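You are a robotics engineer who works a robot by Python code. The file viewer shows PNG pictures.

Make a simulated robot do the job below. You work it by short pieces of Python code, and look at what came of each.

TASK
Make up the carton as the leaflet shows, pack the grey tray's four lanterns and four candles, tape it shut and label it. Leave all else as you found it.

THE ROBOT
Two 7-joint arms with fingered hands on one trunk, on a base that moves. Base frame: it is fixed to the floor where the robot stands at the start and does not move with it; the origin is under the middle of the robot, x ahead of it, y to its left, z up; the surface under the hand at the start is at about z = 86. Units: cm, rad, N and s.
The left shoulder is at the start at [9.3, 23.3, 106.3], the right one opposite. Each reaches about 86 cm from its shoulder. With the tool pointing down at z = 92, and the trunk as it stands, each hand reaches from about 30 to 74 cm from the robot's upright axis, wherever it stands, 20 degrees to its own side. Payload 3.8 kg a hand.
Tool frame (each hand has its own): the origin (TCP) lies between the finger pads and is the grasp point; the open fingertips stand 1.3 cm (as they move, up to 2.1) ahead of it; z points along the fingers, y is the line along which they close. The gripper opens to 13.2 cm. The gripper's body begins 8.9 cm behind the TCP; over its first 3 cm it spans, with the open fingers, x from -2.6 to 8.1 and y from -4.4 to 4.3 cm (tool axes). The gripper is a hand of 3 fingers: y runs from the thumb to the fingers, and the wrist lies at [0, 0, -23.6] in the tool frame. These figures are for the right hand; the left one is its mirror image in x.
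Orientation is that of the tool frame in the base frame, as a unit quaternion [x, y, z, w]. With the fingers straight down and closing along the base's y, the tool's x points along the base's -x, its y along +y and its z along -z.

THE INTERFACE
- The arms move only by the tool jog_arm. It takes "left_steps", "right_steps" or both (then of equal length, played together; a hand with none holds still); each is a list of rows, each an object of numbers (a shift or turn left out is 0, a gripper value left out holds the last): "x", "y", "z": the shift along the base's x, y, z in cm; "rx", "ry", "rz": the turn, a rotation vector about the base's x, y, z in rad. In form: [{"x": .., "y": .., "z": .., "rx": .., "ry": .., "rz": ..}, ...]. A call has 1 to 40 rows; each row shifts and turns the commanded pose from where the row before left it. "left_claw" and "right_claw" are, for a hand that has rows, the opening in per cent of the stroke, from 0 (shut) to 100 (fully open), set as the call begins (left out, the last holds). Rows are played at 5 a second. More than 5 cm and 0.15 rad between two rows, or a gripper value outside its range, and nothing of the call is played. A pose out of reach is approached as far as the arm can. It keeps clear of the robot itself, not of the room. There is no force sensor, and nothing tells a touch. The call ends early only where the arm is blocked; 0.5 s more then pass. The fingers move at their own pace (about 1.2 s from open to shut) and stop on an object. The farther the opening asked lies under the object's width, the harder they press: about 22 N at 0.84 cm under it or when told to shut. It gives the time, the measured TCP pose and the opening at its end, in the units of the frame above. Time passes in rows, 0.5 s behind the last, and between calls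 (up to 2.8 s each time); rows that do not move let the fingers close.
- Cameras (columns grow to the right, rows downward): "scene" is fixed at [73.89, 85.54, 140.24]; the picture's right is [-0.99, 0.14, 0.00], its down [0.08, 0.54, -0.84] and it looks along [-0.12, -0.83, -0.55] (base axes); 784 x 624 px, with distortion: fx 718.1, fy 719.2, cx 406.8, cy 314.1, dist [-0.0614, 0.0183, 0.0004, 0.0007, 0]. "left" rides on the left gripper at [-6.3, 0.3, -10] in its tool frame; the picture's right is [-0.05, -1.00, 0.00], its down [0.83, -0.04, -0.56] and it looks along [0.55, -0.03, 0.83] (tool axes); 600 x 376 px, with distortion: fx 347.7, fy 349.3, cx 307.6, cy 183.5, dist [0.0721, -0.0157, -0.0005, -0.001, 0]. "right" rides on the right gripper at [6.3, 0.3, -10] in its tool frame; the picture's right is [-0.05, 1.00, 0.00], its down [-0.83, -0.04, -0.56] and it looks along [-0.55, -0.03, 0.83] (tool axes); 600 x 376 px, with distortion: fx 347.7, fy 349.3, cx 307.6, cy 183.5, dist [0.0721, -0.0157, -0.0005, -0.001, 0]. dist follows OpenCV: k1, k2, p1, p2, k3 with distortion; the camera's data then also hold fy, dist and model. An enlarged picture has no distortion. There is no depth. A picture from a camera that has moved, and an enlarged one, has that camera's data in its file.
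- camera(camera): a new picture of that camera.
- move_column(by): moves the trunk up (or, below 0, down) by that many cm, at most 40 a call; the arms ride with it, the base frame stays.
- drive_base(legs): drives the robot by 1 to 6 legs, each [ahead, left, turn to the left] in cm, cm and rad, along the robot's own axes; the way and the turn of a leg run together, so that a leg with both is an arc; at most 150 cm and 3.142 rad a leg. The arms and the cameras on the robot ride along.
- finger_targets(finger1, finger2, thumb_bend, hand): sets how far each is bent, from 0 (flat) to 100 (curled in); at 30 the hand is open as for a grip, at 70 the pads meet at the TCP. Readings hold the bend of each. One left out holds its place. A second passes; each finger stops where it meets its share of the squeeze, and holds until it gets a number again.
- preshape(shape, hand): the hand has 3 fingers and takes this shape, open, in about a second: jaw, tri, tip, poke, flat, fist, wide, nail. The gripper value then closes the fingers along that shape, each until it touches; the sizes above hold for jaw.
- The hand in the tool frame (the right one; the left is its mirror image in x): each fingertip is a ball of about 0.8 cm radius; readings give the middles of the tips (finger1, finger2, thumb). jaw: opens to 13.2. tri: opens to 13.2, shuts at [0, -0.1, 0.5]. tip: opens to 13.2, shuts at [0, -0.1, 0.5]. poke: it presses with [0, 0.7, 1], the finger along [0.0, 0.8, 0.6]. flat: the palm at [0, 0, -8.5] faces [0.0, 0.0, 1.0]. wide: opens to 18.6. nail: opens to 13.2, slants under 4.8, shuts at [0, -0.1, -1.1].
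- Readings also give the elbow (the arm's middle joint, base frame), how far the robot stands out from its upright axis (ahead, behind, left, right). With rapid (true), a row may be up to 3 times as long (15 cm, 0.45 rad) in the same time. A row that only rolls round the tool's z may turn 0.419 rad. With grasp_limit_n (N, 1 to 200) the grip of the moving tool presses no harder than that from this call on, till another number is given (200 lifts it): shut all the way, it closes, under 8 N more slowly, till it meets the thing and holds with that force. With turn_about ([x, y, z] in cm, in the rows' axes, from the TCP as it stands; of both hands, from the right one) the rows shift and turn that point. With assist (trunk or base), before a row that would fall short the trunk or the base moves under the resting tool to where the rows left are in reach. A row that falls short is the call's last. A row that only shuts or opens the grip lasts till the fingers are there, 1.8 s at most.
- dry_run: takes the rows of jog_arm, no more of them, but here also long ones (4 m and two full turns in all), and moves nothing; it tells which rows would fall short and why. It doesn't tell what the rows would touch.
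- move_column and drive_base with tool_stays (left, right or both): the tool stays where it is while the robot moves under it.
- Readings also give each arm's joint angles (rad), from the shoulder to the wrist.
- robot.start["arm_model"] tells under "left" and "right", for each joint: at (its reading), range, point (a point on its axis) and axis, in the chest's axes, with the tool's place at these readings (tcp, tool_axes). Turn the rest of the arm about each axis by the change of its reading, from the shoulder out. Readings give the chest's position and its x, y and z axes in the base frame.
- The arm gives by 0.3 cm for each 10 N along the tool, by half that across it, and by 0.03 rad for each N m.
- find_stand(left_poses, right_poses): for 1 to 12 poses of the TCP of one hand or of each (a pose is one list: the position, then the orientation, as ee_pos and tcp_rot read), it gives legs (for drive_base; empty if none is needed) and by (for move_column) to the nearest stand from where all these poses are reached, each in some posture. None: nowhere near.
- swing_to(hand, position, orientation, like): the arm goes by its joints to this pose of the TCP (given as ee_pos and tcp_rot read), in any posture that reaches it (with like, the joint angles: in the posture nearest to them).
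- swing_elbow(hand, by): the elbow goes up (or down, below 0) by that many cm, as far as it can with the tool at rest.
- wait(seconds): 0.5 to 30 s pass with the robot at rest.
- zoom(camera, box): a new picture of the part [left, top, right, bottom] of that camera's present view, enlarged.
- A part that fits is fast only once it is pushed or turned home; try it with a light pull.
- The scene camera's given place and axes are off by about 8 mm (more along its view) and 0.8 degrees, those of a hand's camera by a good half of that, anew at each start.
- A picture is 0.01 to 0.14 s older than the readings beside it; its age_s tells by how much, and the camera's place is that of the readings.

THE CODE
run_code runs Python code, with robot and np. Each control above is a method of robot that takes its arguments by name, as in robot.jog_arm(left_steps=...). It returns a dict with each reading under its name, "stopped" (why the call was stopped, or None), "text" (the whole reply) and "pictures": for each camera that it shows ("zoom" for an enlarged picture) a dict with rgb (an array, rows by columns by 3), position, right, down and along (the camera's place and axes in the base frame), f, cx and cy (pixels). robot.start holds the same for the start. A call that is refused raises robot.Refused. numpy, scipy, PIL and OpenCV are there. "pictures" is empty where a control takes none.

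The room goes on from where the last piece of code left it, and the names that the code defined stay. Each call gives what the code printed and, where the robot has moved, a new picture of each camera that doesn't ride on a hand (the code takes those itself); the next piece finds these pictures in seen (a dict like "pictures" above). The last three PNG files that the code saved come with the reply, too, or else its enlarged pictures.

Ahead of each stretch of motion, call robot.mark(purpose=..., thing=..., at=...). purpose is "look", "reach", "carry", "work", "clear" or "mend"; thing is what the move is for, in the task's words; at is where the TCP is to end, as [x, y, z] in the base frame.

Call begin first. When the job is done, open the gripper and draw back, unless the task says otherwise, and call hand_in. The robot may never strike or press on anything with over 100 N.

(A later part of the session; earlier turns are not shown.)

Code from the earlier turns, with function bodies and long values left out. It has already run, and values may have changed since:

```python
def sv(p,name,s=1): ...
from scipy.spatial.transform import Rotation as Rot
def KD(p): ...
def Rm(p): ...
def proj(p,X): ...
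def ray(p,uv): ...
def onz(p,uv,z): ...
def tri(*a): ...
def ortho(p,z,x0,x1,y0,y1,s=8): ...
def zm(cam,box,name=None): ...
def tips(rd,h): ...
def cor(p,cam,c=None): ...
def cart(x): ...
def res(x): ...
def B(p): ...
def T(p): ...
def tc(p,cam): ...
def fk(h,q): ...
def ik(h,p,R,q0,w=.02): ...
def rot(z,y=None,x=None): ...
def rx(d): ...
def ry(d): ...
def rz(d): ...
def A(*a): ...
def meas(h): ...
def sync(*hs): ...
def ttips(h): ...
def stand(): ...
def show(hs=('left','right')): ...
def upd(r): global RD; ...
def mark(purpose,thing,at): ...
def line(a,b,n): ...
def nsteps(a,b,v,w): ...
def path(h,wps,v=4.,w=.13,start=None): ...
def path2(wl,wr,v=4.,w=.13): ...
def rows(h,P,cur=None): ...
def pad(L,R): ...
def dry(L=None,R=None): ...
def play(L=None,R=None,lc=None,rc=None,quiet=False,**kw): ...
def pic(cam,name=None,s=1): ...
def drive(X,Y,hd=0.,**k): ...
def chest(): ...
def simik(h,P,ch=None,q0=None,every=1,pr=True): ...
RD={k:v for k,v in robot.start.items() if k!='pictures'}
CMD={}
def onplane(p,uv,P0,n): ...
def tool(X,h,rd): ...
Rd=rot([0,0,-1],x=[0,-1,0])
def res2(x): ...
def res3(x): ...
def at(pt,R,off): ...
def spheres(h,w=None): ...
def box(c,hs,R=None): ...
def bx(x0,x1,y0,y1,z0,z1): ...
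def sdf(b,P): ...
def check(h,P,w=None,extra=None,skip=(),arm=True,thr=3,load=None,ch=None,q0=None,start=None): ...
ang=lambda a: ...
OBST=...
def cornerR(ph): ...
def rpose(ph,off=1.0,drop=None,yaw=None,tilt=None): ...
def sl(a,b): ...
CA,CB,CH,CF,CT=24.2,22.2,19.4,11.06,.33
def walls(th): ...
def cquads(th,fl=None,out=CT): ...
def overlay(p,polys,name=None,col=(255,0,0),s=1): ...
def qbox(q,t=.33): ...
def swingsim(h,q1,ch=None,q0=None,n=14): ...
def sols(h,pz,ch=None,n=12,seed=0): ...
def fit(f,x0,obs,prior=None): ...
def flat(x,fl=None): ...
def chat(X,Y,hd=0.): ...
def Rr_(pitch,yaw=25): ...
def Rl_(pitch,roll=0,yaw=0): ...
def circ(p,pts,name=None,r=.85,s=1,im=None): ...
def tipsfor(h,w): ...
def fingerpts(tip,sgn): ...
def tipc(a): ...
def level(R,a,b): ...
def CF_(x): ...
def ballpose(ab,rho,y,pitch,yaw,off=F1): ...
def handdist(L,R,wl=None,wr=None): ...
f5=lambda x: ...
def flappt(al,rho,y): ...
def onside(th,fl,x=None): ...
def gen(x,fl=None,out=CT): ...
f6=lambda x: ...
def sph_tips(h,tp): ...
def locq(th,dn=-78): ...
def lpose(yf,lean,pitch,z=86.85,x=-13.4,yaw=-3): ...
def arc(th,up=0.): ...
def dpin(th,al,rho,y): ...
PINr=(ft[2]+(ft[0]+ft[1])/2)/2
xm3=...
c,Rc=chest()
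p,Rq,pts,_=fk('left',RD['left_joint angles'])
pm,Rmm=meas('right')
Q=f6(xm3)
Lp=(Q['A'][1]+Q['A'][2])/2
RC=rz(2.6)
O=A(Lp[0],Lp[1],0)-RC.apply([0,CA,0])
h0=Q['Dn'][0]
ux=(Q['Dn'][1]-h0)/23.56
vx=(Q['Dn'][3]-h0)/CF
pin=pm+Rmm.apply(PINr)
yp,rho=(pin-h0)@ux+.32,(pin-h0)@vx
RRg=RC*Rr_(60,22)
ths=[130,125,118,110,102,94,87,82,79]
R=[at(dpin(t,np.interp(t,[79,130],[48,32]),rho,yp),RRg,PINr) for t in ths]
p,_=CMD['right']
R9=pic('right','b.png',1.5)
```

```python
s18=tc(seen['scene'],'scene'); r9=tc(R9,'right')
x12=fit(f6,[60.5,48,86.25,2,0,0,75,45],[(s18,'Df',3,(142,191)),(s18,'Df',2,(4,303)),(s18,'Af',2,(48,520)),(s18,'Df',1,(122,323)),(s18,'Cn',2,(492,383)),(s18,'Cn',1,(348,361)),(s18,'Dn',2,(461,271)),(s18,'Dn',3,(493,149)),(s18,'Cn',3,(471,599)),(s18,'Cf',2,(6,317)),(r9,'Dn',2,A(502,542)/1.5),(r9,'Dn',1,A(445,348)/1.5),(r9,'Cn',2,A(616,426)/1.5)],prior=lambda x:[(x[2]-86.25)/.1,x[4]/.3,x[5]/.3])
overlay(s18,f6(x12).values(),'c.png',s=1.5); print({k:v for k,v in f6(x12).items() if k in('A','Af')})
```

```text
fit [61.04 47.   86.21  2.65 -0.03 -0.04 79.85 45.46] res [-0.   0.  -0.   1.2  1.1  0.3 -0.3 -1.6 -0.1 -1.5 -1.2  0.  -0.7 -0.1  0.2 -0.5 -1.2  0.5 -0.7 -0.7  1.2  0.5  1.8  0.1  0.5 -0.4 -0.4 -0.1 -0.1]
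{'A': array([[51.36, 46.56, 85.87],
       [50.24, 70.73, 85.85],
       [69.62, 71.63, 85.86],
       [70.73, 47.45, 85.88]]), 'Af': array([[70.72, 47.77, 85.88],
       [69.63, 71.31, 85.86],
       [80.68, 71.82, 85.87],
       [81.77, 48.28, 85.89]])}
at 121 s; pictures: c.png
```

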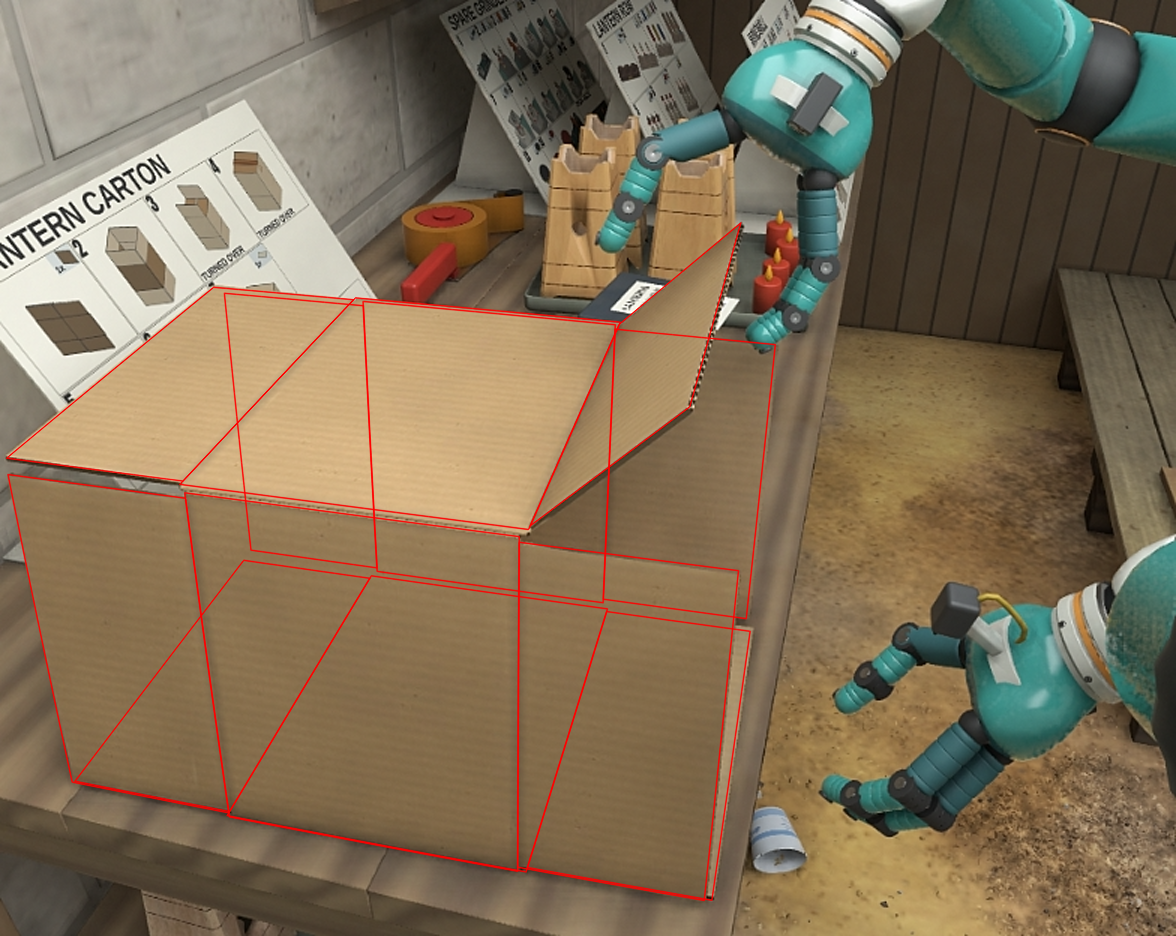

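```python
O,RC=CF_([x12[0],x12[1],x12[3]]); th=x12[6]; t_=np.radians(th)
Cen=O+RC.apply([0,CA/2-CB/2*np.cos(t_),86.21+CB/2*np.sin(t_)]); print(Cen)
WC=11.5
def clamp(h,tilt,nrm,pt,w=WC,gap=0.,spin=0):
    """hand leaning 'tilt' from vertical towards the wall; leading finger and thumb both on the plane"""
    tp=np.array(tipsfor(h,w)); R=rx(tilt if h=='right' else -tilt)*rz(spin)*Rd
    d=R.apply(tp[:2])@nrm; f=tp[int(np.argmin(d))]; v=R.apply(f-tp[2]); ax=np.cross(v,nrm); ax/=np.linalg.norm(ax)
    R=Rot.from_rotvec(-ax*np.arcsin(v@nrm/np.linalg.norm(v)))*R; assert abs(R.apply(f-tp[2])@nrm)<1e-6
    return at(pt+nrm*(.8+gap),R,(f+tp[2])/2)
nB=A(0,-np.sin(t_),-np.cos(t_)); 
def rigid(pz,c0,c1,Rq): return (c1+Rq.apply(pz[0]-c0),Rq*pz[1])
for tilt in(55,70):
  for Xr in(4,10):
    ch=chat(Xr,55); print('tilt',tilt,'Xr',Xr)
    for h,sg in(('right',1),('left',-1)):
        g=clamp(h,tilt,nB*sg,A(0,-sg*CA/2,0)+nB*sg*CT); g=(Cen+RC.apply(g[0]),RC*g[1])
        P=[rigid(g,Cen,Cen+(A(54,48,110)-Cen)*t,ry(-90*t)) for t in np.linspace(0,1,7)]
        q0=[1.4,.9,-.7,1.4,1.9,-1.5,-2.4] if h=='right' else [1.5,.9,-1.4,1.4,-.9,1.4,.5]
        simik(h,P,ch,q0,every=3)
```

```text
[60.58 57.14 97.14]
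tilt 55 Xr 4
0 [61.21 43.22 96.71] e 0.00 [ 1.13  0.62 -0.5   0.88  1.84 -1.54 -2.97] elb [ 33.81  19.15 107.92]
3 [ 58.04  38.65 103.71] e 2.32 [ 0.73  0.87 -0.22  1.76  1.57 -1.14 -2.99] elb [ 23.94   9.01 103.29]
6 [ 54.43  34.08 110.63] e 0.00 [ 0.84  1.55 -0.91  1.96  0.36  0.35 -2.1 ] elb [ 15.91  -0.   119.68]
0 [59.9  71.06 97.11] e 0.00 [ 1.26  0.98 -1.16  1.09 -0.67  1.2   0.1 ] elb [ 31.35  98.07 114.99]
3 [ 56.83  66.49 103.07] e 0.00 [ 1.06  1.25 -1.01  1.82 -0.95  0.45 -0.12] elb [ 24.41 104.87 115.73]
6 [ 54.03  61.92 109.33] e 0.00 [ 1.    1.25 -1.08  2.09 -1.27 -0.17 -0.51] elb [ 23.47 105.34 114.5 ]
tilt 55 Xr 10
0 [61.21 43.22 96.71] e 0.00 [ 0.94  0.74 -0.46  1.3   1.87 -1.46 -2.78] elb [ 35.52  14.15 104.69]
3 [ 58.04  38.65 103.71] e 1.03 [ 0.57  0.84 -0.07  1.95  1.57 -1.22 -2.99] elb [ 26.24   8.46 100.28]
6 [ 54.43  34.08 110.63] e 0.00 [ 0.36  1.6  -0.44  2.15  0.28  0.29 -2.05] elb [ 16.53  -1.38 118.77]
0 [59.9  71.06 97.11] e 0.00 [ 1.17  1.17 -1.14  1.45 -0.67  1.04  0.17] elb [ 33.16 102.7  115.88]
3 [ 56.83  66.49 103.07] e 0.00 [ 1.02  1.39 -1.04  2.06 -1.03  0.32 -0.01] elb [ 26.96 107.18 117.84]
6 [ 54.03  61.92 109.33] e 0.00 [ 1.18  1.4  -1.38  2.31 -1.13 -0.41 -0.63] elb [ 28.1  106.57 119.47]
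tilt 70 Xr 4
0 [61.19 43.3  96.53] e 0.99 [ 1.    0.41  0.04  0.85  1.57 -1.71 -2.99] elb [ 32.39  22.82 102.53]
3 [ 58.15  38.73 103.57] e 5.81 [ 0.7   0.64  0.01  1.68  1.57 -1.37 -2.99] elb [24.77 14.01 98.77]
6 [ 54.61  34.16 110.61] e 0.00 [ 1.04  1.47 -1.09  1.7   0.13  0.75 -1.86] elb [ 19.48   1.43 119.52]
0 [59.89 70.97 96.93] e 0.00 [ 1.12  0.93 -1.02  0.99 -0.5   1.24 -0.07] elb [ 30.41  97.9  110.81]
3 [ 56.95  66.4  102.93] e 0.00 [ 0.88  1.08 -0.77  1.59 -0.62  0.73 -0.56] elb [ 24.71 103.04 109.38]
6 [ 54.21  61.83 109.31] e 0.00 [ 0.69  0.93 -0.5   1.83 -0.82  0.53 -1.14] elb [ 22.54 101.58 103.39]
tilt 70 Xr 10
0 [61.19 43.3  96.53] e 0.00 [ 0.82  0.59 -0.24  1.19  1.9  -1.53 -2.9 ] elb [ 34.    16.69 100.19]
3 [ 58.15  38.73 103.57] e 4.31 [ 0.59  0.55  0.15  1.85  1.57 -1.51 -2.99] elb [28.   15.29 95.46]
6 [ 54.61  34.16 110.61] e 0.00 [ 0.74  1.58 -0.82  1.92  0.13  0.68 -1.88] elb [ 20.38  -0.47 119.78]
0 [59.89 70.97 96.93] e 0.00 [ 0.98  1.11 -0.98  1.37 -0.49  1.08 -0.03] elb [ 31.74 102.84 111.18]
3 [ 56.95  66.4  102.93] e 0.00 [ 0.74  1.19 -0.71  1.85 -0.64  0.62 -0.53] elb [ 26.58 105.96 109.86]
6 [ 54.21  61.83 109.31] e 0.00 [ 0.55  1.02 -0.46  2.07 -0.89  0.43 -1.06] elb [ 24.64 104.11 103.42]
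at 121 s; pictures: none, as the robot has not moved
```

```python
def track(h,P,ch,q0,w=.3):
    c,Rc=ch; q=np.array(q0,float); q,e=ik(h,Rc.T@(P[0][0]-c),Rc.T@P[0][1].as_matrix(),q,w=.01); Qs=[q];es=[e]
    for p,R in P[1:]:
        q,e=ik(h,Rc.T@(p-c),Rc.T@R.as_matrix(),q,w=w); Qs.append(q);es.append(e)
    Qs=np.array(Qs); el=np.array([c+Rc@fk(h,q)[2][3] for q in Qs])
    print(h,'err %.2f'%max(es),'maxstep %.2f'%np.abs(np.diff(Qs,axis=0)).max(),'q5',Qs[[0,-1],4],'q6',Qs[[0,-1],5],'min|q6| %.2f'%np.abs(Qs[:,5]).min(),'q7',Qs[[0,-1],6],'elb',el[0],el[-1]); return Qs
ch=chat(8,55)
for tilt in(65,80):
  for h,sg in(('right',1),('left',-1)):
    for spin in(0,180):
        g=clamp(h,tilt,nB*sg,A(0,-sg*CA/2,0)+nB*sg*CT,spin=spin); g=(Cen+RC.apply(g[0]),RC*g[1])
        P=[rigid(g,Cen,Cen+(A(54,48,110)-Cen)*t,ry(-90*t)) for t in np.linspace(0,1,12)]
        q0=[.9,.6,-.3,1.3,1.9,-1.5,-2.6 if spin==0 else .4] if h=='right' else [1.5,.9,-1.4,1.4,-.6,1.2,0 if spin==0 else 2.8]
        print(tilt,spin,end=' '); track(h,P,ch,q0)
```

```text
65 0 right err 6.25 maxstep 1.37 q5 [1.82 0.37] q6 [-1.57  0.6 ] min|q6| 0.57 q7 [-2.9 -2.1] elb [ 34.01  17.78 102.02] [ 19.42   0.04 122.52]
65 180 right err 0.00 maxstep 0.14 q5 [1.92 1.92] q6 [-1.38 -1.12] min|q6| 1.10 q7 [ 0.34 -0.84] elb [ 32.36  14.78 102.27] [19.37 11.09 94.65]
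65 0 left err 0.00 maxstep 0.13 q5 [-0.4  -0.77] q6 [1.07 0.25] min|q6| 0.25 q7 [-0.07 -1.13] elb [ 32.18 101.57 114.75] [ 23.87 105.1  106.61]
65 180 left err 0.00 maxstep 0.17 q5 [0.24 0.23] q6 [0.95 0.21] min|q6| 0.21 q7 [2.66 1.06] elb [ 34.37  99.44 123.37] [ 24.75 105.86 109.86]
80 0 right err 10.13 maxstep 2.44 q5 [1.57 0.04] q6 [-1.8   0.95] min|q6| 0.95 q7 [-2.99 -1.78] elb [33.4  24.19 97.95] [ 23.07   1.24 118.54]
80 180 right err 0.00 maxstep 0.11 q5 [2.02 2.03] q6 [-1.46 -1.45] min|q6| 1.41 q7 [ 0.15 -0.96] elb [31.73 17.62 99.21] [24.77 13.11 96.15]
80 0 left err 0.00 maxstep 0.11 q5 [-0.2 -0.5] q6 [1.14 0.63] min|q6| 0.63 q7 [-0.24 -1.4 ] elb [ 31.39 101.32 111.03] [ 25.81 103.47 105.71]
80 180 left err 0.00 maxstep 0.14 q5 [0.36 0.33] q6 [1.15 0.6 ] min|q6| 0.60 q7 [2.55 1.04] elb [ 34.39  99.7  118.43] [ 28.33 104.95 115.96]
at 121 s; pictures: none, as the robot has not moved
```

```python
def gpose(h,gap):
    sg=1 if h=='right' else -1
    g=clamp(h,68,nB*sg,A(0,-sg*CA/2,0)+nB*sg*CT,spin=180 if h=='right' else 0,gap=gap); return (Cen+RC.apply(g[0]),RC*g[1])
dv=A(8,55,0)-A(*stand()[:2],0)
gr,gl=gpose('right',4.5),gpose('left',4.5); gr0=(gr[0]-dv,gr[1]); gl0=(gl[0]-dv,gl[1])
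p,Rr=CMD['right']; zt=Rr.apply([0,0,1])
mid=Rr*rz(85); 
R=path('right',[(p-zt*5.5,Rr),(A(43,35,112),Rot.from_rotvec(.5*(gr0[1]*rz(-90)*mid.inv()).as_rotvec())*mid),gr0],v=4.5,w=.148)
L=path('left',[(A(32,74,95),rz(-25)*CMD['left'][1]),gl0],v=4,w=.14)
L=path('left',[(A(32,74,95),rz(-25)*CMD['left'][1]),gl0],v=4,w=.14*len(L)/len(R)*1.05)
Qb={k:qbox(v) for k,v in f6(x12).items()}
qr=check('right',R,w=WC,extra=Qb); ql=check('left',L,w=WC,extra=Qb); handdist(L,R,WC,WC); dry(L,R)
check('right',line(gr0,gr,5),w=WC,extra=Qb,arm=False,start=gr0,thr=4);check('left',line(gl0,gl,5),w=WC,extra=Qb,arm=False,start=gl0,thr=4);
```

```text
right 28 rows; ik err 0.00 q [ 0.85  0.73 -0.37  1.13  2.03 -1.44  0.2 ] {'Bn': (1.28, 21, 0), 'Dn': (1.39, 13, 8)}
left 25 rows; ik err 0.00 q [ 1.08  1.13 -1.1   1.21 -0.4   1.2  -0.11] {'Cn': (0.01, 13, 16)}
hands (19.91, 0, (np.int64(33), np.int64(8)))
every row is in reach
left fingertips at the last pose, as now bent (base frame): [[62.9, 54.1, 96.5], [62.7, 53.3, 98.7], [69.4, 51.3, 97.6]]
right fingertips at the last pose, as now bent (base frame): [[59.1, 17.2, 96.5], [58.7, 16.3, 94.3], [48.8, 20.8, 95.5]]
right 5 rows; ik err 0.00 q [ 1.47  0.84 -0.75  1.66  1.35 -1.42 -2.21] {}
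left 5 rows; ik err 0.00 q [ 1.68  0.72 -1.85  2.29 -2.62  1.46  0.77] {'C': (3.73, 0, 16), 'Cn': (3.69, 0, 16)}
at 121 s; pictures: scene
```

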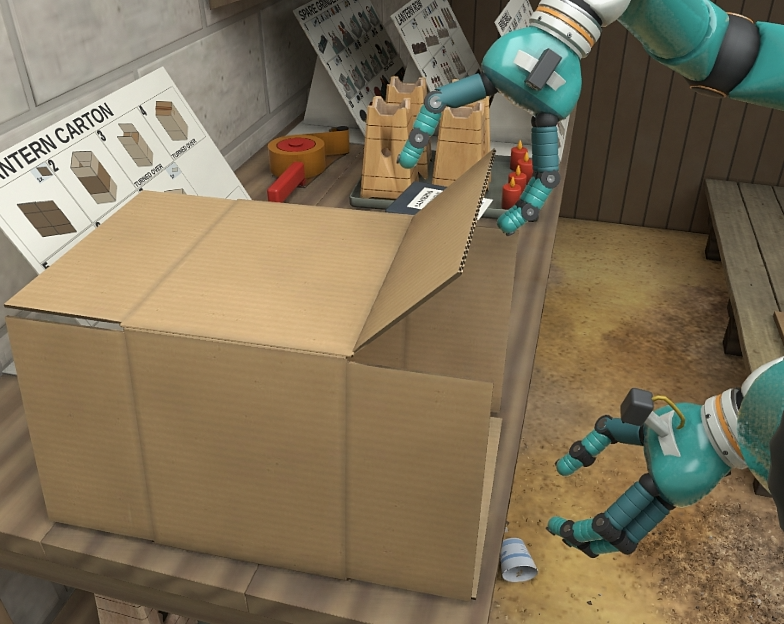

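```python
gr,gl=gpose('right',5.5),gpose('left',4.5); gr0=(gr[0]-dv,gr[1]); gl0=(gl[0]-dv,gl[1])
R=path('right',[(p-zt*6,Rr),(A(42,32,112),Rot.from_rotvec(.5*(gr0[1]*rz(-90)*mid.inv()).as_rotvec())*mid),gr0],v=4.5,w=.148)
L=path('left',[(A(31.5,78,96),rz(-30)*CMD['left'][1]),gl0],v=2.5,w=.11)
check('right',R,w=WC,extra=Qb); check('left',L,w=WC,extra=Qb)
if 'every row' in dry(L,R):
    mark('reach','carton',gr[0])
    if play(L,R,lc=87,rc=87): drive(8,55,0); L9=pic('left','a.png',1.5); R9=pic('right','b.png',1.5)
```

```text
right 28 rows; ik err 0.00 q [ 0.85  0.75 -0.37  1.1   2.05 -1.45  0.17] {}
left 31 rows; ik err 0.00 q [ 1.1   1.14 -1.14  1.21 -0.38  1.2  -0.12] {'Cn': (2.25, 18, 16)}
every row is in reach
left fingertips at the last pose, as now bent (base frame): [[62.8, 54.0, 96.6], [62.5, 53.1, 98.8], [69.2, 51.2, 97.7]]
right fingertips at the last pose, as now bent (base frame): [[59.0, 16.4, 96.3], [58.6, 15.5, 94.2], [48.6, 20.0, 95.4]]
t 128.3 stopped None stand [-10.24  53.51   0.  ]
left [41.35 73.81 97.86] err [-0.1  -0.12  0.12] rerr [ 0.07 -0.05  0.16] w 11.51 q [ 1.45  1.18 -1.77  1.23  0.08  1.15 -0.41] elb [ 14.7   99.9  120.45]
right [43.07 36.42 95.58] err [-0.19  0.03 -0.  ] rerr [-0.19  0.07  0.14] w 11.5 q [ 0.93  0.89 -0.68  1.12  2.33 -1.3   0.08] elb [ 13.59   9.25 106.6 ]
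t 130.4 stopped None stand [ 7.47 54.71 -0.  ]
left [59.6  75.05 97.82] err [0. 0. 0.] rerr [0. 0. 0.] w 11.51 q [ 1.45  1.18 -1.77  1.23  0.08  1.15 -0.41] elb [ 32.77 101.17 120.46]
right [61.15 37.89 95.62] err [0. 0. 0.] rerr [0. 0. 0.] w 11.5 q [ 0.93  0.89 -0.68  1.12  2.33 -1.31  0.08] elb [ 31.94  10.67 106.68]
at 130 s; pictures: scene, a.png, b.png
```

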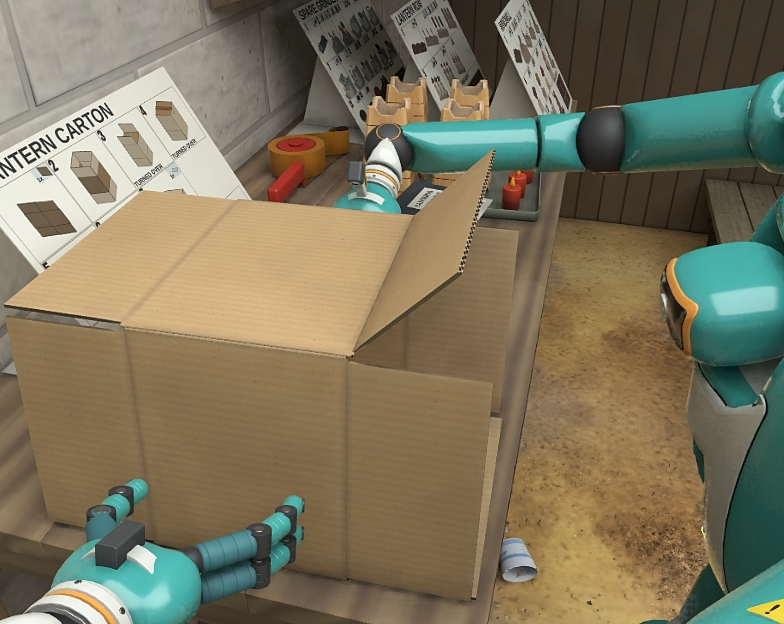

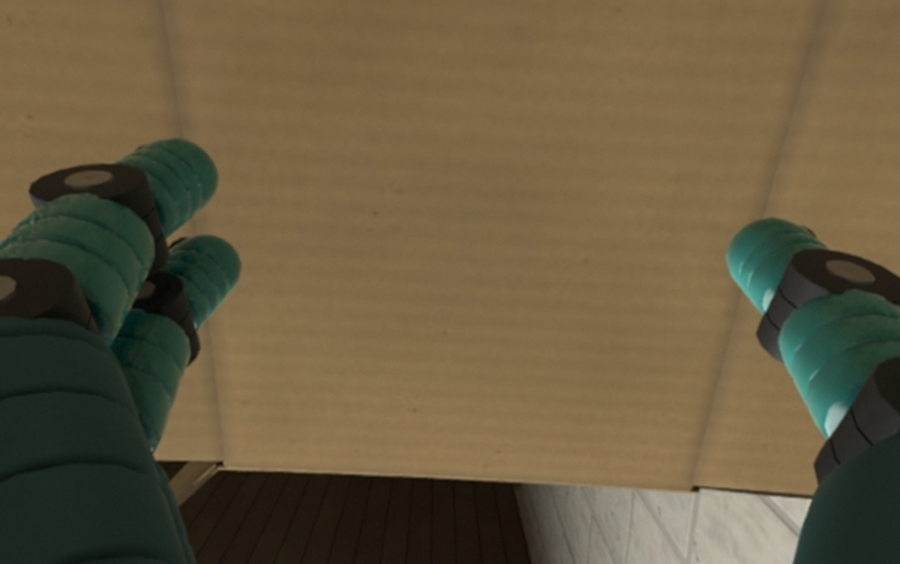

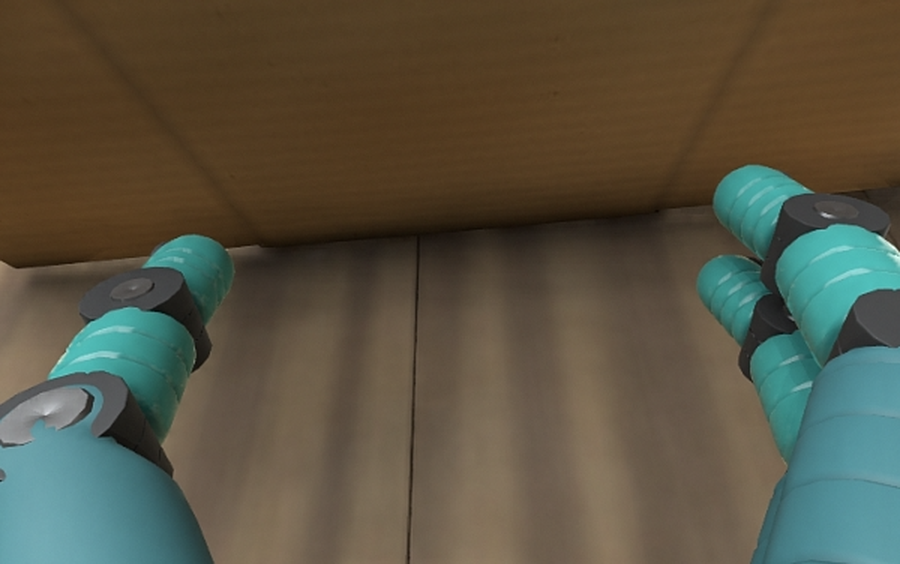

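```python
import inspect
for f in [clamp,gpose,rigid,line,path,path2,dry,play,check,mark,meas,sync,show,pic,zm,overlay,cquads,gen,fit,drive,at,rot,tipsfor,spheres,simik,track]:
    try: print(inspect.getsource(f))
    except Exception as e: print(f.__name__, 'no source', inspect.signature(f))
p=pic('scene','s.png',1.5)
```

```text
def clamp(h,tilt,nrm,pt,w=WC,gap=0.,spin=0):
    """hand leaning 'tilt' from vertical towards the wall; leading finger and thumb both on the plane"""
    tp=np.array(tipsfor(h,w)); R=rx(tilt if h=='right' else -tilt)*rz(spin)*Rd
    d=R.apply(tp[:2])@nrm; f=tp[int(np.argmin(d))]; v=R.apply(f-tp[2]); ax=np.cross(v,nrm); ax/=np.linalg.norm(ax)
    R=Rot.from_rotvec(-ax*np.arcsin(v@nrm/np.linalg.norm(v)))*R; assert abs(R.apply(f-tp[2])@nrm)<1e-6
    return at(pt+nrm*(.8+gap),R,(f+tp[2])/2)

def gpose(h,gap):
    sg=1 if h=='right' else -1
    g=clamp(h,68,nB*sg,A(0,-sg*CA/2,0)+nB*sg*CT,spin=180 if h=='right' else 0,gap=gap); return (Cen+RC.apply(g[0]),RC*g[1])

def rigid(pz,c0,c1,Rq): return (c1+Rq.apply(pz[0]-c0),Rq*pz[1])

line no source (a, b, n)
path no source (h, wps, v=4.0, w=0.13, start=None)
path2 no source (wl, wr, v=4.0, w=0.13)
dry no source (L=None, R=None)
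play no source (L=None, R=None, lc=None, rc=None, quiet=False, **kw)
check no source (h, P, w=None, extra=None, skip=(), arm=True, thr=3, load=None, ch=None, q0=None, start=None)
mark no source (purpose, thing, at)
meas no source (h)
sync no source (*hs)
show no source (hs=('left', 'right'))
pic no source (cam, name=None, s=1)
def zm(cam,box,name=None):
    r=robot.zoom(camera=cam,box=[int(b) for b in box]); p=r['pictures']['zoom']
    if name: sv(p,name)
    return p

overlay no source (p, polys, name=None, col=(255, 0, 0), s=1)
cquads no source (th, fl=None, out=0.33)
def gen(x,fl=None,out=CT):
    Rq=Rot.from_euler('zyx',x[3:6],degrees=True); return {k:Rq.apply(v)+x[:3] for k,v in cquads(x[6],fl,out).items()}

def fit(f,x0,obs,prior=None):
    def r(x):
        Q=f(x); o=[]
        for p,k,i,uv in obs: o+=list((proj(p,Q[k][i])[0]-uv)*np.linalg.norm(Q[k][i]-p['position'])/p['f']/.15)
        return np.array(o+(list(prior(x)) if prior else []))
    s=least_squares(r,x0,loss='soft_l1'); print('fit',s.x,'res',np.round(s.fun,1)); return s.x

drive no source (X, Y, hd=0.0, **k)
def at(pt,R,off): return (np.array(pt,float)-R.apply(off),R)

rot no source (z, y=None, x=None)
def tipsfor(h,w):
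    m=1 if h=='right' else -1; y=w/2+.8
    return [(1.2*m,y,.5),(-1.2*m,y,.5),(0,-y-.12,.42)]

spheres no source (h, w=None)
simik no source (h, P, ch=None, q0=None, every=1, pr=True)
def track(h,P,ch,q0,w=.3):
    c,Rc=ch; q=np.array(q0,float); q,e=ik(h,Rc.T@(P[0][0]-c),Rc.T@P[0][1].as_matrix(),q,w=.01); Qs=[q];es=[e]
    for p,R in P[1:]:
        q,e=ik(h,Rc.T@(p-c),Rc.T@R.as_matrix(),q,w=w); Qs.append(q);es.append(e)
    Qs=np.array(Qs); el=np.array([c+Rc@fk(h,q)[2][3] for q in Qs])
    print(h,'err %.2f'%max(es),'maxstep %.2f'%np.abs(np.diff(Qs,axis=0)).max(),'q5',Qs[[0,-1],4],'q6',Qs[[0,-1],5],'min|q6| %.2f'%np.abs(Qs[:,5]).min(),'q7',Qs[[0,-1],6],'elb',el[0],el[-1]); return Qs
at 130 s; pictures: s.png
```

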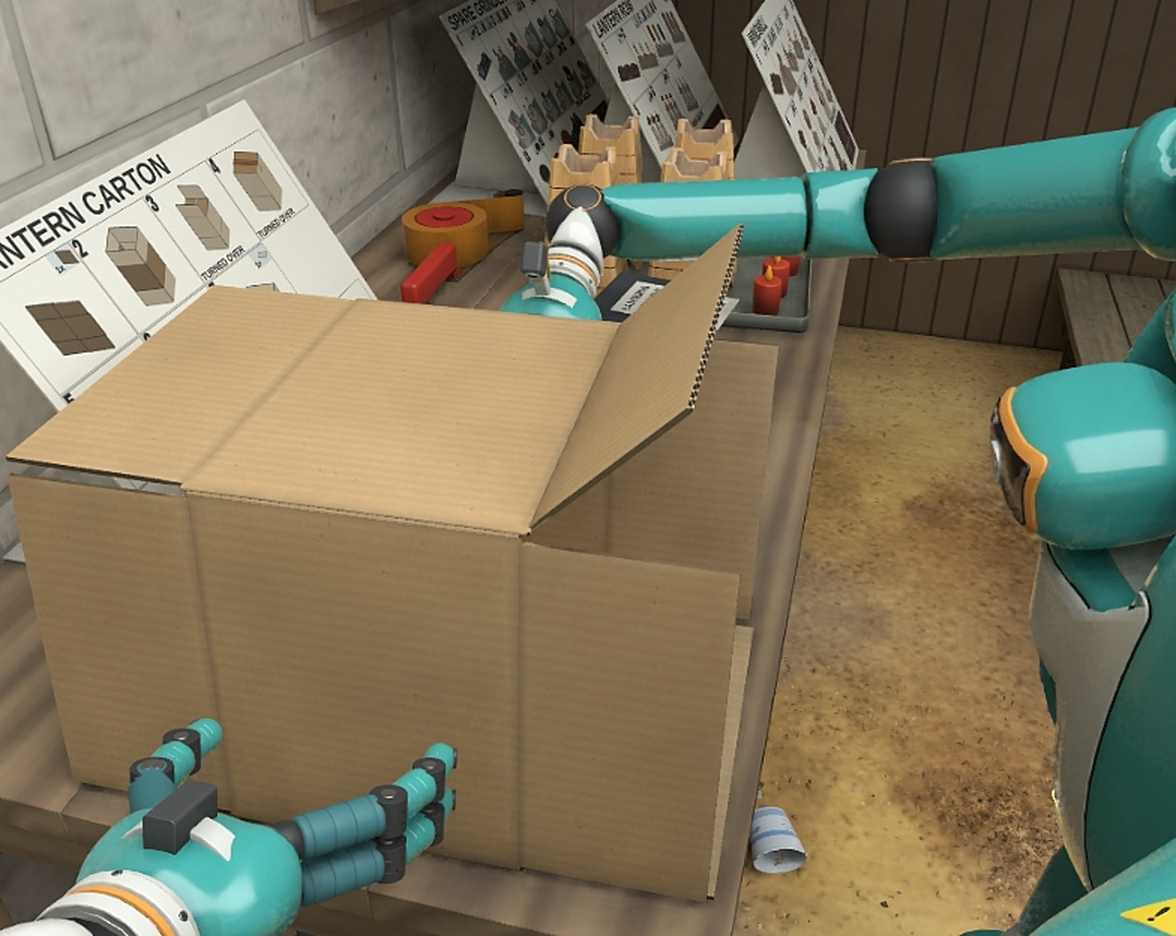

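```python
import os
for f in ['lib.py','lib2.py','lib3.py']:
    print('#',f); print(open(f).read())
for h in ['left','right']:
    print(h,CMD[h][0],CMD[h][1].as_matrix().round(2))
print(O,RC.as_euler('zyx',degrees=True),Cen,nB,WC,CT)
```

```text
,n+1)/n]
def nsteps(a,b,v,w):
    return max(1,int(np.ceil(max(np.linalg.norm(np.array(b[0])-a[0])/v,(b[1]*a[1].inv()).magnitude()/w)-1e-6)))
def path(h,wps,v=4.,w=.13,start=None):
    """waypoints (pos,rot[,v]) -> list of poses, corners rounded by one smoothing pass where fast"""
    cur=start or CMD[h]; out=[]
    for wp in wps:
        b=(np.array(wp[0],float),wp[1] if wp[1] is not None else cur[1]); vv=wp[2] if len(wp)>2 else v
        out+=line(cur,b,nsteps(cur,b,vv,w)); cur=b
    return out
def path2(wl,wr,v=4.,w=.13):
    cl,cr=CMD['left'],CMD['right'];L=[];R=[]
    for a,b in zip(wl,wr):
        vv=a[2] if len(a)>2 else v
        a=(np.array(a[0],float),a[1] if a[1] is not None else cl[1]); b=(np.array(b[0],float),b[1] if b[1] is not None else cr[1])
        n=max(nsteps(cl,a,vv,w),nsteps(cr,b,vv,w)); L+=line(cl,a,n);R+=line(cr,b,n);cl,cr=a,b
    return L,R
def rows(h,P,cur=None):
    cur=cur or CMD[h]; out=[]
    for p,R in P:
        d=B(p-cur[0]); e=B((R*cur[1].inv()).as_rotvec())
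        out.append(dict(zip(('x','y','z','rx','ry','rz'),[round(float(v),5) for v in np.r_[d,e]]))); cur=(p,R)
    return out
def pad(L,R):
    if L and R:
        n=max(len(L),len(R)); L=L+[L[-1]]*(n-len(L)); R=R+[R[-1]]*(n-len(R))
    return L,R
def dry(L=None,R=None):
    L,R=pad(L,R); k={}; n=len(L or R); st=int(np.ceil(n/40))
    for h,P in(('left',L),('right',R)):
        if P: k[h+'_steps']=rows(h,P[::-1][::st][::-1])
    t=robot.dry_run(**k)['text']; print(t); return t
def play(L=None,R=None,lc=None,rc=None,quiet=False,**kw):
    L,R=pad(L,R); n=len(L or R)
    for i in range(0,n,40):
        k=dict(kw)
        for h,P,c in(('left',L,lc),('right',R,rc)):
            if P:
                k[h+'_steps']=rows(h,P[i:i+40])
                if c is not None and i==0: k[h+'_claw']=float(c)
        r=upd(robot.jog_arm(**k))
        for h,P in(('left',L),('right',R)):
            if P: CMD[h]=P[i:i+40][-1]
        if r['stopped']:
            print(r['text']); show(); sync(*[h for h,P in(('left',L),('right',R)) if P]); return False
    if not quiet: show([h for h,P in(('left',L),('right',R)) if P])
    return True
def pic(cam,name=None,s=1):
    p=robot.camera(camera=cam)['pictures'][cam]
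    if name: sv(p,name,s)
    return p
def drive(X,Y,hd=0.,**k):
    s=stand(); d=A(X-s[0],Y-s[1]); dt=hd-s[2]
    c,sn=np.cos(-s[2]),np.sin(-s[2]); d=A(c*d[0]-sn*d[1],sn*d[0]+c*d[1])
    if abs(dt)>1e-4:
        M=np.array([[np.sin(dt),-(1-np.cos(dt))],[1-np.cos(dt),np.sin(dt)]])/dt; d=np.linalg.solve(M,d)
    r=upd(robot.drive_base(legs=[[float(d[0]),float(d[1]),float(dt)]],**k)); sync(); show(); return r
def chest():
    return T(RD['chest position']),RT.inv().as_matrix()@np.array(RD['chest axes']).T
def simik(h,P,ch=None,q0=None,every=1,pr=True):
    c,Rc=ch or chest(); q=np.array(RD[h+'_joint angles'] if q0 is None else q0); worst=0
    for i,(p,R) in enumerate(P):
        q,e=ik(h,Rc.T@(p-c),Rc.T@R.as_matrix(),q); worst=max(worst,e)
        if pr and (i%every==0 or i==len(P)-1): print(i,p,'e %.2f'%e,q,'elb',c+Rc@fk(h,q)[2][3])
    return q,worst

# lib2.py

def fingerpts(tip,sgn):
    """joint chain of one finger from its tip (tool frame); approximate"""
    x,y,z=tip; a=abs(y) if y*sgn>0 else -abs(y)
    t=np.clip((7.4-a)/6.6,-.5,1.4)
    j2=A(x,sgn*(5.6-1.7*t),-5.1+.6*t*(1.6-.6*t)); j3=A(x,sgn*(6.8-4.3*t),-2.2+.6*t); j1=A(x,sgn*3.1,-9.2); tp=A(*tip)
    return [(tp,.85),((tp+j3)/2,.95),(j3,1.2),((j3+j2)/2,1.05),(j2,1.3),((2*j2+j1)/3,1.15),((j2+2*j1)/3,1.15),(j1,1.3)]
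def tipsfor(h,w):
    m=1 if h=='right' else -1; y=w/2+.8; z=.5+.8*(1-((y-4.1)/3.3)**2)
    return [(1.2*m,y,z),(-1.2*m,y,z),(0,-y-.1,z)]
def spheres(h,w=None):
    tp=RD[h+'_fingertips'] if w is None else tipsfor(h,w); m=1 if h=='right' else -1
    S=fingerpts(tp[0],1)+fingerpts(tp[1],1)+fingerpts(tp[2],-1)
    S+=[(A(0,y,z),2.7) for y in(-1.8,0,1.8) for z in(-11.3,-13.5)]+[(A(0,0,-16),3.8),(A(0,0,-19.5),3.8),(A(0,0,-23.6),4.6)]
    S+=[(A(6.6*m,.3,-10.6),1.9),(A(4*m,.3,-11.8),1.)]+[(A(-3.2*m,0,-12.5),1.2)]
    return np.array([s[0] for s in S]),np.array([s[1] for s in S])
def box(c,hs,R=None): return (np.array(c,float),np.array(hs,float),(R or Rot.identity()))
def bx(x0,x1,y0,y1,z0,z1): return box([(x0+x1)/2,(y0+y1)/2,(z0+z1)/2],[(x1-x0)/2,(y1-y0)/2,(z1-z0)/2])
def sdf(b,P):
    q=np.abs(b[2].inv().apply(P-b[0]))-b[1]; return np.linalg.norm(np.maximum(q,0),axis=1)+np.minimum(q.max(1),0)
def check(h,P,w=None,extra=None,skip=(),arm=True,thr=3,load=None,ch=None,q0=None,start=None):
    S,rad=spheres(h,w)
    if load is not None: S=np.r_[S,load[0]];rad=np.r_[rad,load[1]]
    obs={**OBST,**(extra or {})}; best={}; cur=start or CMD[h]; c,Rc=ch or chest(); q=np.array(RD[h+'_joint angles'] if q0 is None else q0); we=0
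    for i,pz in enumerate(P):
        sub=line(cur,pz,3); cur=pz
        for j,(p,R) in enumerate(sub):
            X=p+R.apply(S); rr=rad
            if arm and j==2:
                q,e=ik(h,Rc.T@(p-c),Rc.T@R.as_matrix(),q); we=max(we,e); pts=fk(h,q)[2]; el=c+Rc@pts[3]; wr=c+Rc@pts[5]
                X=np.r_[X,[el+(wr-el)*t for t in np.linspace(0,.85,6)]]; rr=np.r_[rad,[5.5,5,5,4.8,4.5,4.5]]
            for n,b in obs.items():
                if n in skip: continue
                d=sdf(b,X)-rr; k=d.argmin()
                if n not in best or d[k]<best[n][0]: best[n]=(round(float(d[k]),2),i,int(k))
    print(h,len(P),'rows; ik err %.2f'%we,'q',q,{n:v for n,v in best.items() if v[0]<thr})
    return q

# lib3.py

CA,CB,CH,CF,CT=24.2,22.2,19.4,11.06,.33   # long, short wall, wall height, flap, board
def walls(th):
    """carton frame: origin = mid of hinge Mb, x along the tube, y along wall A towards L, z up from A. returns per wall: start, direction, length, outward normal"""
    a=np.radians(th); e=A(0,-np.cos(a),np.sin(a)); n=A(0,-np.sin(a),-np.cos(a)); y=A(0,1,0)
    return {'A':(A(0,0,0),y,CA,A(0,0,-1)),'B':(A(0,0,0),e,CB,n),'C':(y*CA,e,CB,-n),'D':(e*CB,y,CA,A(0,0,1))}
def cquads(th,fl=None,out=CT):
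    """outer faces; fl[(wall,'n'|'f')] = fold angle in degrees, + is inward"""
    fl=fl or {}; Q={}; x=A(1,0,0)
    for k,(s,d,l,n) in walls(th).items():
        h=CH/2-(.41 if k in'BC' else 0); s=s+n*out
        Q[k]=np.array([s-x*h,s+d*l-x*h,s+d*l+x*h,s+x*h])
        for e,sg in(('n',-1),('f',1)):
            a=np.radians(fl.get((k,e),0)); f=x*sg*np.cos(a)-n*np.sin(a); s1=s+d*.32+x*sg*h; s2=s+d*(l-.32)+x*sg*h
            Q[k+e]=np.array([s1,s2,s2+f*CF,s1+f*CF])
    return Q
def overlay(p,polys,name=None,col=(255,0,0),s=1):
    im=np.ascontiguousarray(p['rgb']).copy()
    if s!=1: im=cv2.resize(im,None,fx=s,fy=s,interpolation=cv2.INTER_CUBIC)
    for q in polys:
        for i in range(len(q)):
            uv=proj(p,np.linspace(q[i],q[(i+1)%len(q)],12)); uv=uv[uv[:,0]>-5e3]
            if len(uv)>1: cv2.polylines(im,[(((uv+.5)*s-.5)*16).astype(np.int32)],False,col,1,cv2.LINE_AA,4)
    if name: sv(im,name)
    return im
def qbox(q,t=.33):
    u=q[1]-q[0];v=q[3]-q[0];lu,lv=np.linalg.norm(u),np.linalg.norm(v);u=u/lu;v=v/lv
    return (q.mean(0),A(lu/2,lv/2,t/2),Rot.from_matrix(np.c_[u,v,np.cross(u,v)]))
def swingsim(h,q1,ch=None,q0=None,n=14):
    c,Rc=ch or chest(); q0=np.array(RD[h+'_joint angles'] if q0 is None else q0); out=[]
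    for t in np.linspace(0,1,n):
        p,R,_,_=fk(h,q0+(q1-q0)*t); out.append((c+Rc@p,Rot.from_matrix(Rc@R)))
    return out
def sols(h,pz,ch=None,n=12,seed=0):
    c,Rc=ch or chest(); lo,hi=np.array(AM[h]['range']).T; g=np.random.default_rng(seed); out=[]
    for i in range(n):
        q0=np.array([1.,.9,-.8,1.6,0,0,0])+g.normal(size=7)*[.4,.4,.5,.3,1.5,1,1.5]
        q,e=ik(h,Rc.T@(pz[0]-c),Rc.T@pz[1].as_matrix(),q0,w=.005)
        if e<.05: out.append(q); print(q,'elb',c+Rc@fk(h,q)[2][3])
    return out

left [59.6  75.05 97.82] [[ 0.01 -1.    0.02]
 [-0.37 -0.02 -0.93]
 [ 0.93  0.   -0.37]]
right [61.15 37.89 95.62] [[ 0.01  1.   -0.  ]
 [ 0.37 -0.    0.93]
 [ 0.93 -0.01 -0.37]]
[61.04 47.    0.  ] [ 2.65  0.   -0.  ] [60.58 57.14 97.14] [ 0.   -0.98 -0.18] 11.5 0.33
at 130 s; pictures: none, as the robot has not moved
```

```python
ps=tc(pic('scene'),'scene')
pl=tc(pic('left','l.png',1.5),'left'); pr=tc(pic('right','r.png',1.5),'right')
print(pl['position'],pr['position'],proj(ps,pl['position']),proj(ps,pr['position']))
print(meas('left')[0],meas('left')[1].as_matrix().round(2)); print(ttips('left'),ttips('right'))
print(x12)
Q=f6(x12)
_=overlay(ps,list(Q.values()),'s.png',s=1.5)
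```

```text
[58.24 86.58 95.81] [ 61.71  30.83 105.81] [[156.95 658.83]] [[354.18 182.85]]
[59.6  75.05 97.82] [[ 0.01 -1.    0.02]
 [-0.37 -0.02 -0.93]
 [ 0.93  0.   -0.37]]
[[52.99 74.86 96.65]
 [53.08 73.87 98.78]
 [66.29 74.79 97.72]] [[67.62 38.83 96.48]
 [67.63 37.93 94.26]
 [54.4  38.3  95.56]]
[61.04 47.   86.21  2.65 -0.03 -0.04 79.85 45.46]
at 130 s; pictures: l.png, r.png, s.png
```

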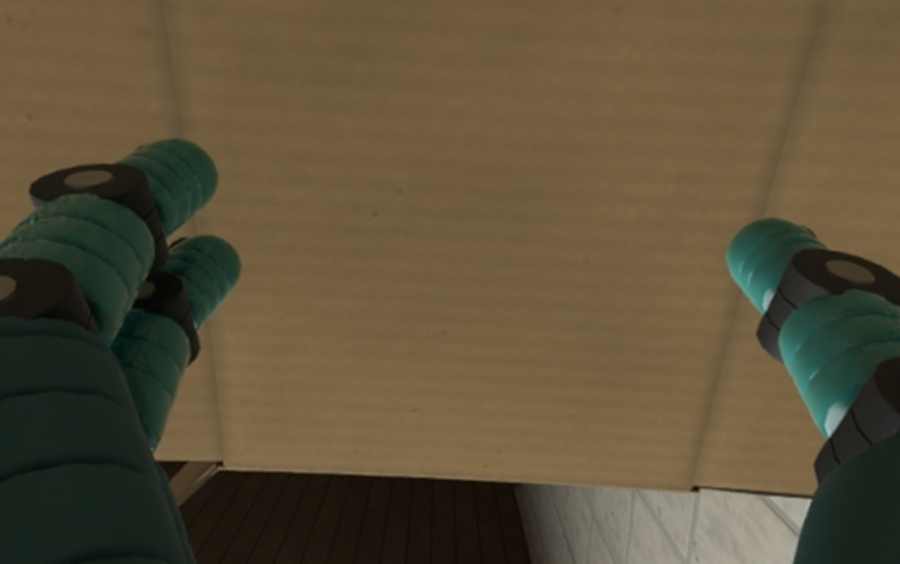

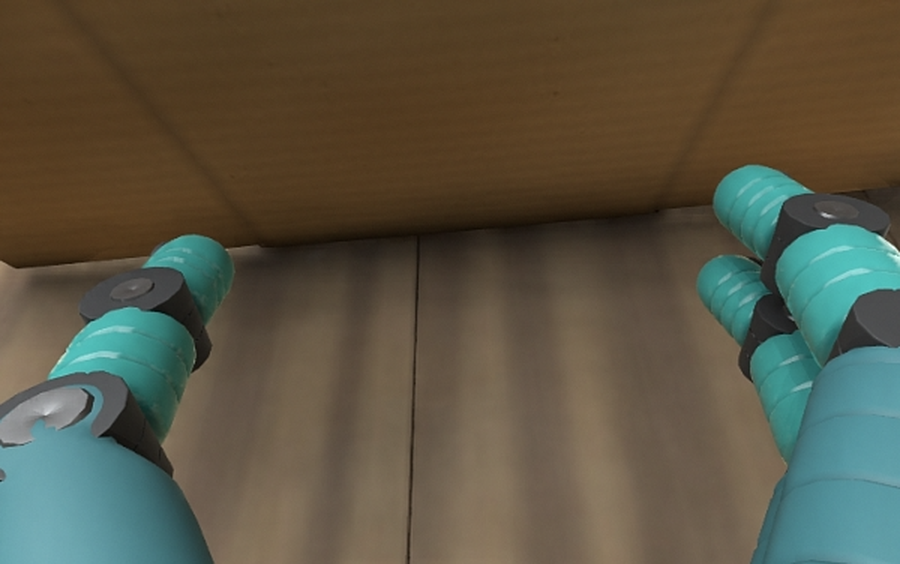

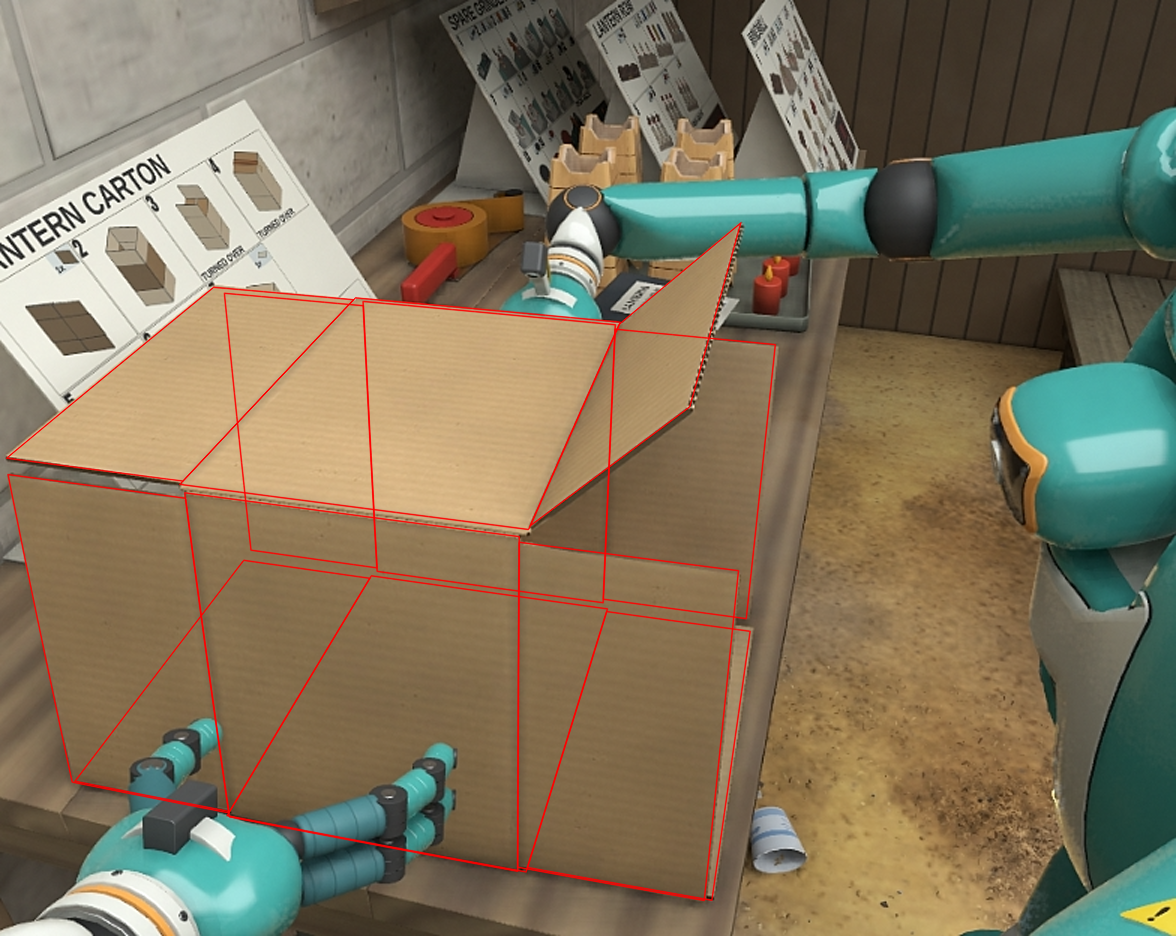

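```python
print(proj(ps,CMD['left'][0]+CMD['left'][1].apply([6.3,.3,-10]))*1.5)
gl,gr=gpose('left',-.4),gpose('right',-.4)
print(gl[0],gr[0],(gl[1]*CMD['left'][1].inv()).magnitude(),(gr[1]*CMD['right'][1].inv()).magnitude())
L,R=path2([gpose('left',.8)+(2.,),gl+(.6,)],[gpose('right',.8),gr])
check('left',L,WC);check('right',R,WC);dry(L,R)
# turn
C1=A(54,48,86+20.9)
def turnpath(gl,gr,c0,c1,Rtot,n,low,marg=1.5):
    out=[];rv=Rtot.as_rotvec()
    for t in np.linspace(0,1,n+1)[1:]:
        s=t*t*(3-2*t)*.6+.4*t; Rq=Rot.from_rotvec(rv*s); c=c0+(c1-c0)*s
        c[2]=86+marg-Rq.apply(low)[:,2].min(); out.append((c,Rq))
    return out
low=np.concatenate(list(Q.values()))-Cen
TP=[(Cen+A(0,0,.8),Rot.identity()),(Cen+A(-.3,0,2.2),Rot.identity())]+turnpath(gl,gr,Cen+A(-.6,0,0),C1,ry(-90)*rz(-2.65),20,low,2.2)
for c,Rq in TP:
    X=Rq.apply(low)+c; print(c,Rq.magnitude().round(2),X.min(0),X.max(0),sdf(OBST['leaflet'],X).min().round(1))
LT=[rigid(gl,Cen,c,Rq) for c,Rq in TP];RT_=[rigid(gr,Cen,c,Rq) for c,Rq in TP]
check('left',L+LT,WC);check('right',R+RT_,WC);dry(L+LT,R+RT_)
print({k:v for k,v in RD.items() if 'stands' in k or 'out' in k})
```

```text
[[217.64 726.78]]
[59.91 70.59 96.88] [61.22 43.68 96.62] 0.00467165711767353 0.0043167567013356846
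left 5 rows; ik err 0.00 q [ 1.22  1.11 -1.34  1.28 -0.25  1.05 -0.17] {}
right 5 rows; ik err 0.00 q [ 0.85  0.66 -0.36  1.22  1.95 -1.37  0.3 ] {}
every row is in reach
left fingertips at the last pose, as now bent (base frame): [[75.9, 45.2, 95.7], [75.6, 44.3, 97.9], [88.2, 40.2, 96.7]]
right fingertips at the last pose, as now bent (base frame): [[79.6, 15.8, 97.3], [79.2, 14.9, 95.2], [67.2, 20.3, 96.4]]
Traceback (most recent call last):
  File "code96", line 17, in <module>
    X=Rq.apply(low)+c; print(c,Rq.magnitude().round(2),X.min(0),X.max(0),sdf(OBST['leaflet'],X).min().round(1))
                               ^^^^^^^^^^^^^^^^^^^^
AttributeError: 'float' object has no attribute 'round'
at 130 s; pictures: scene
```

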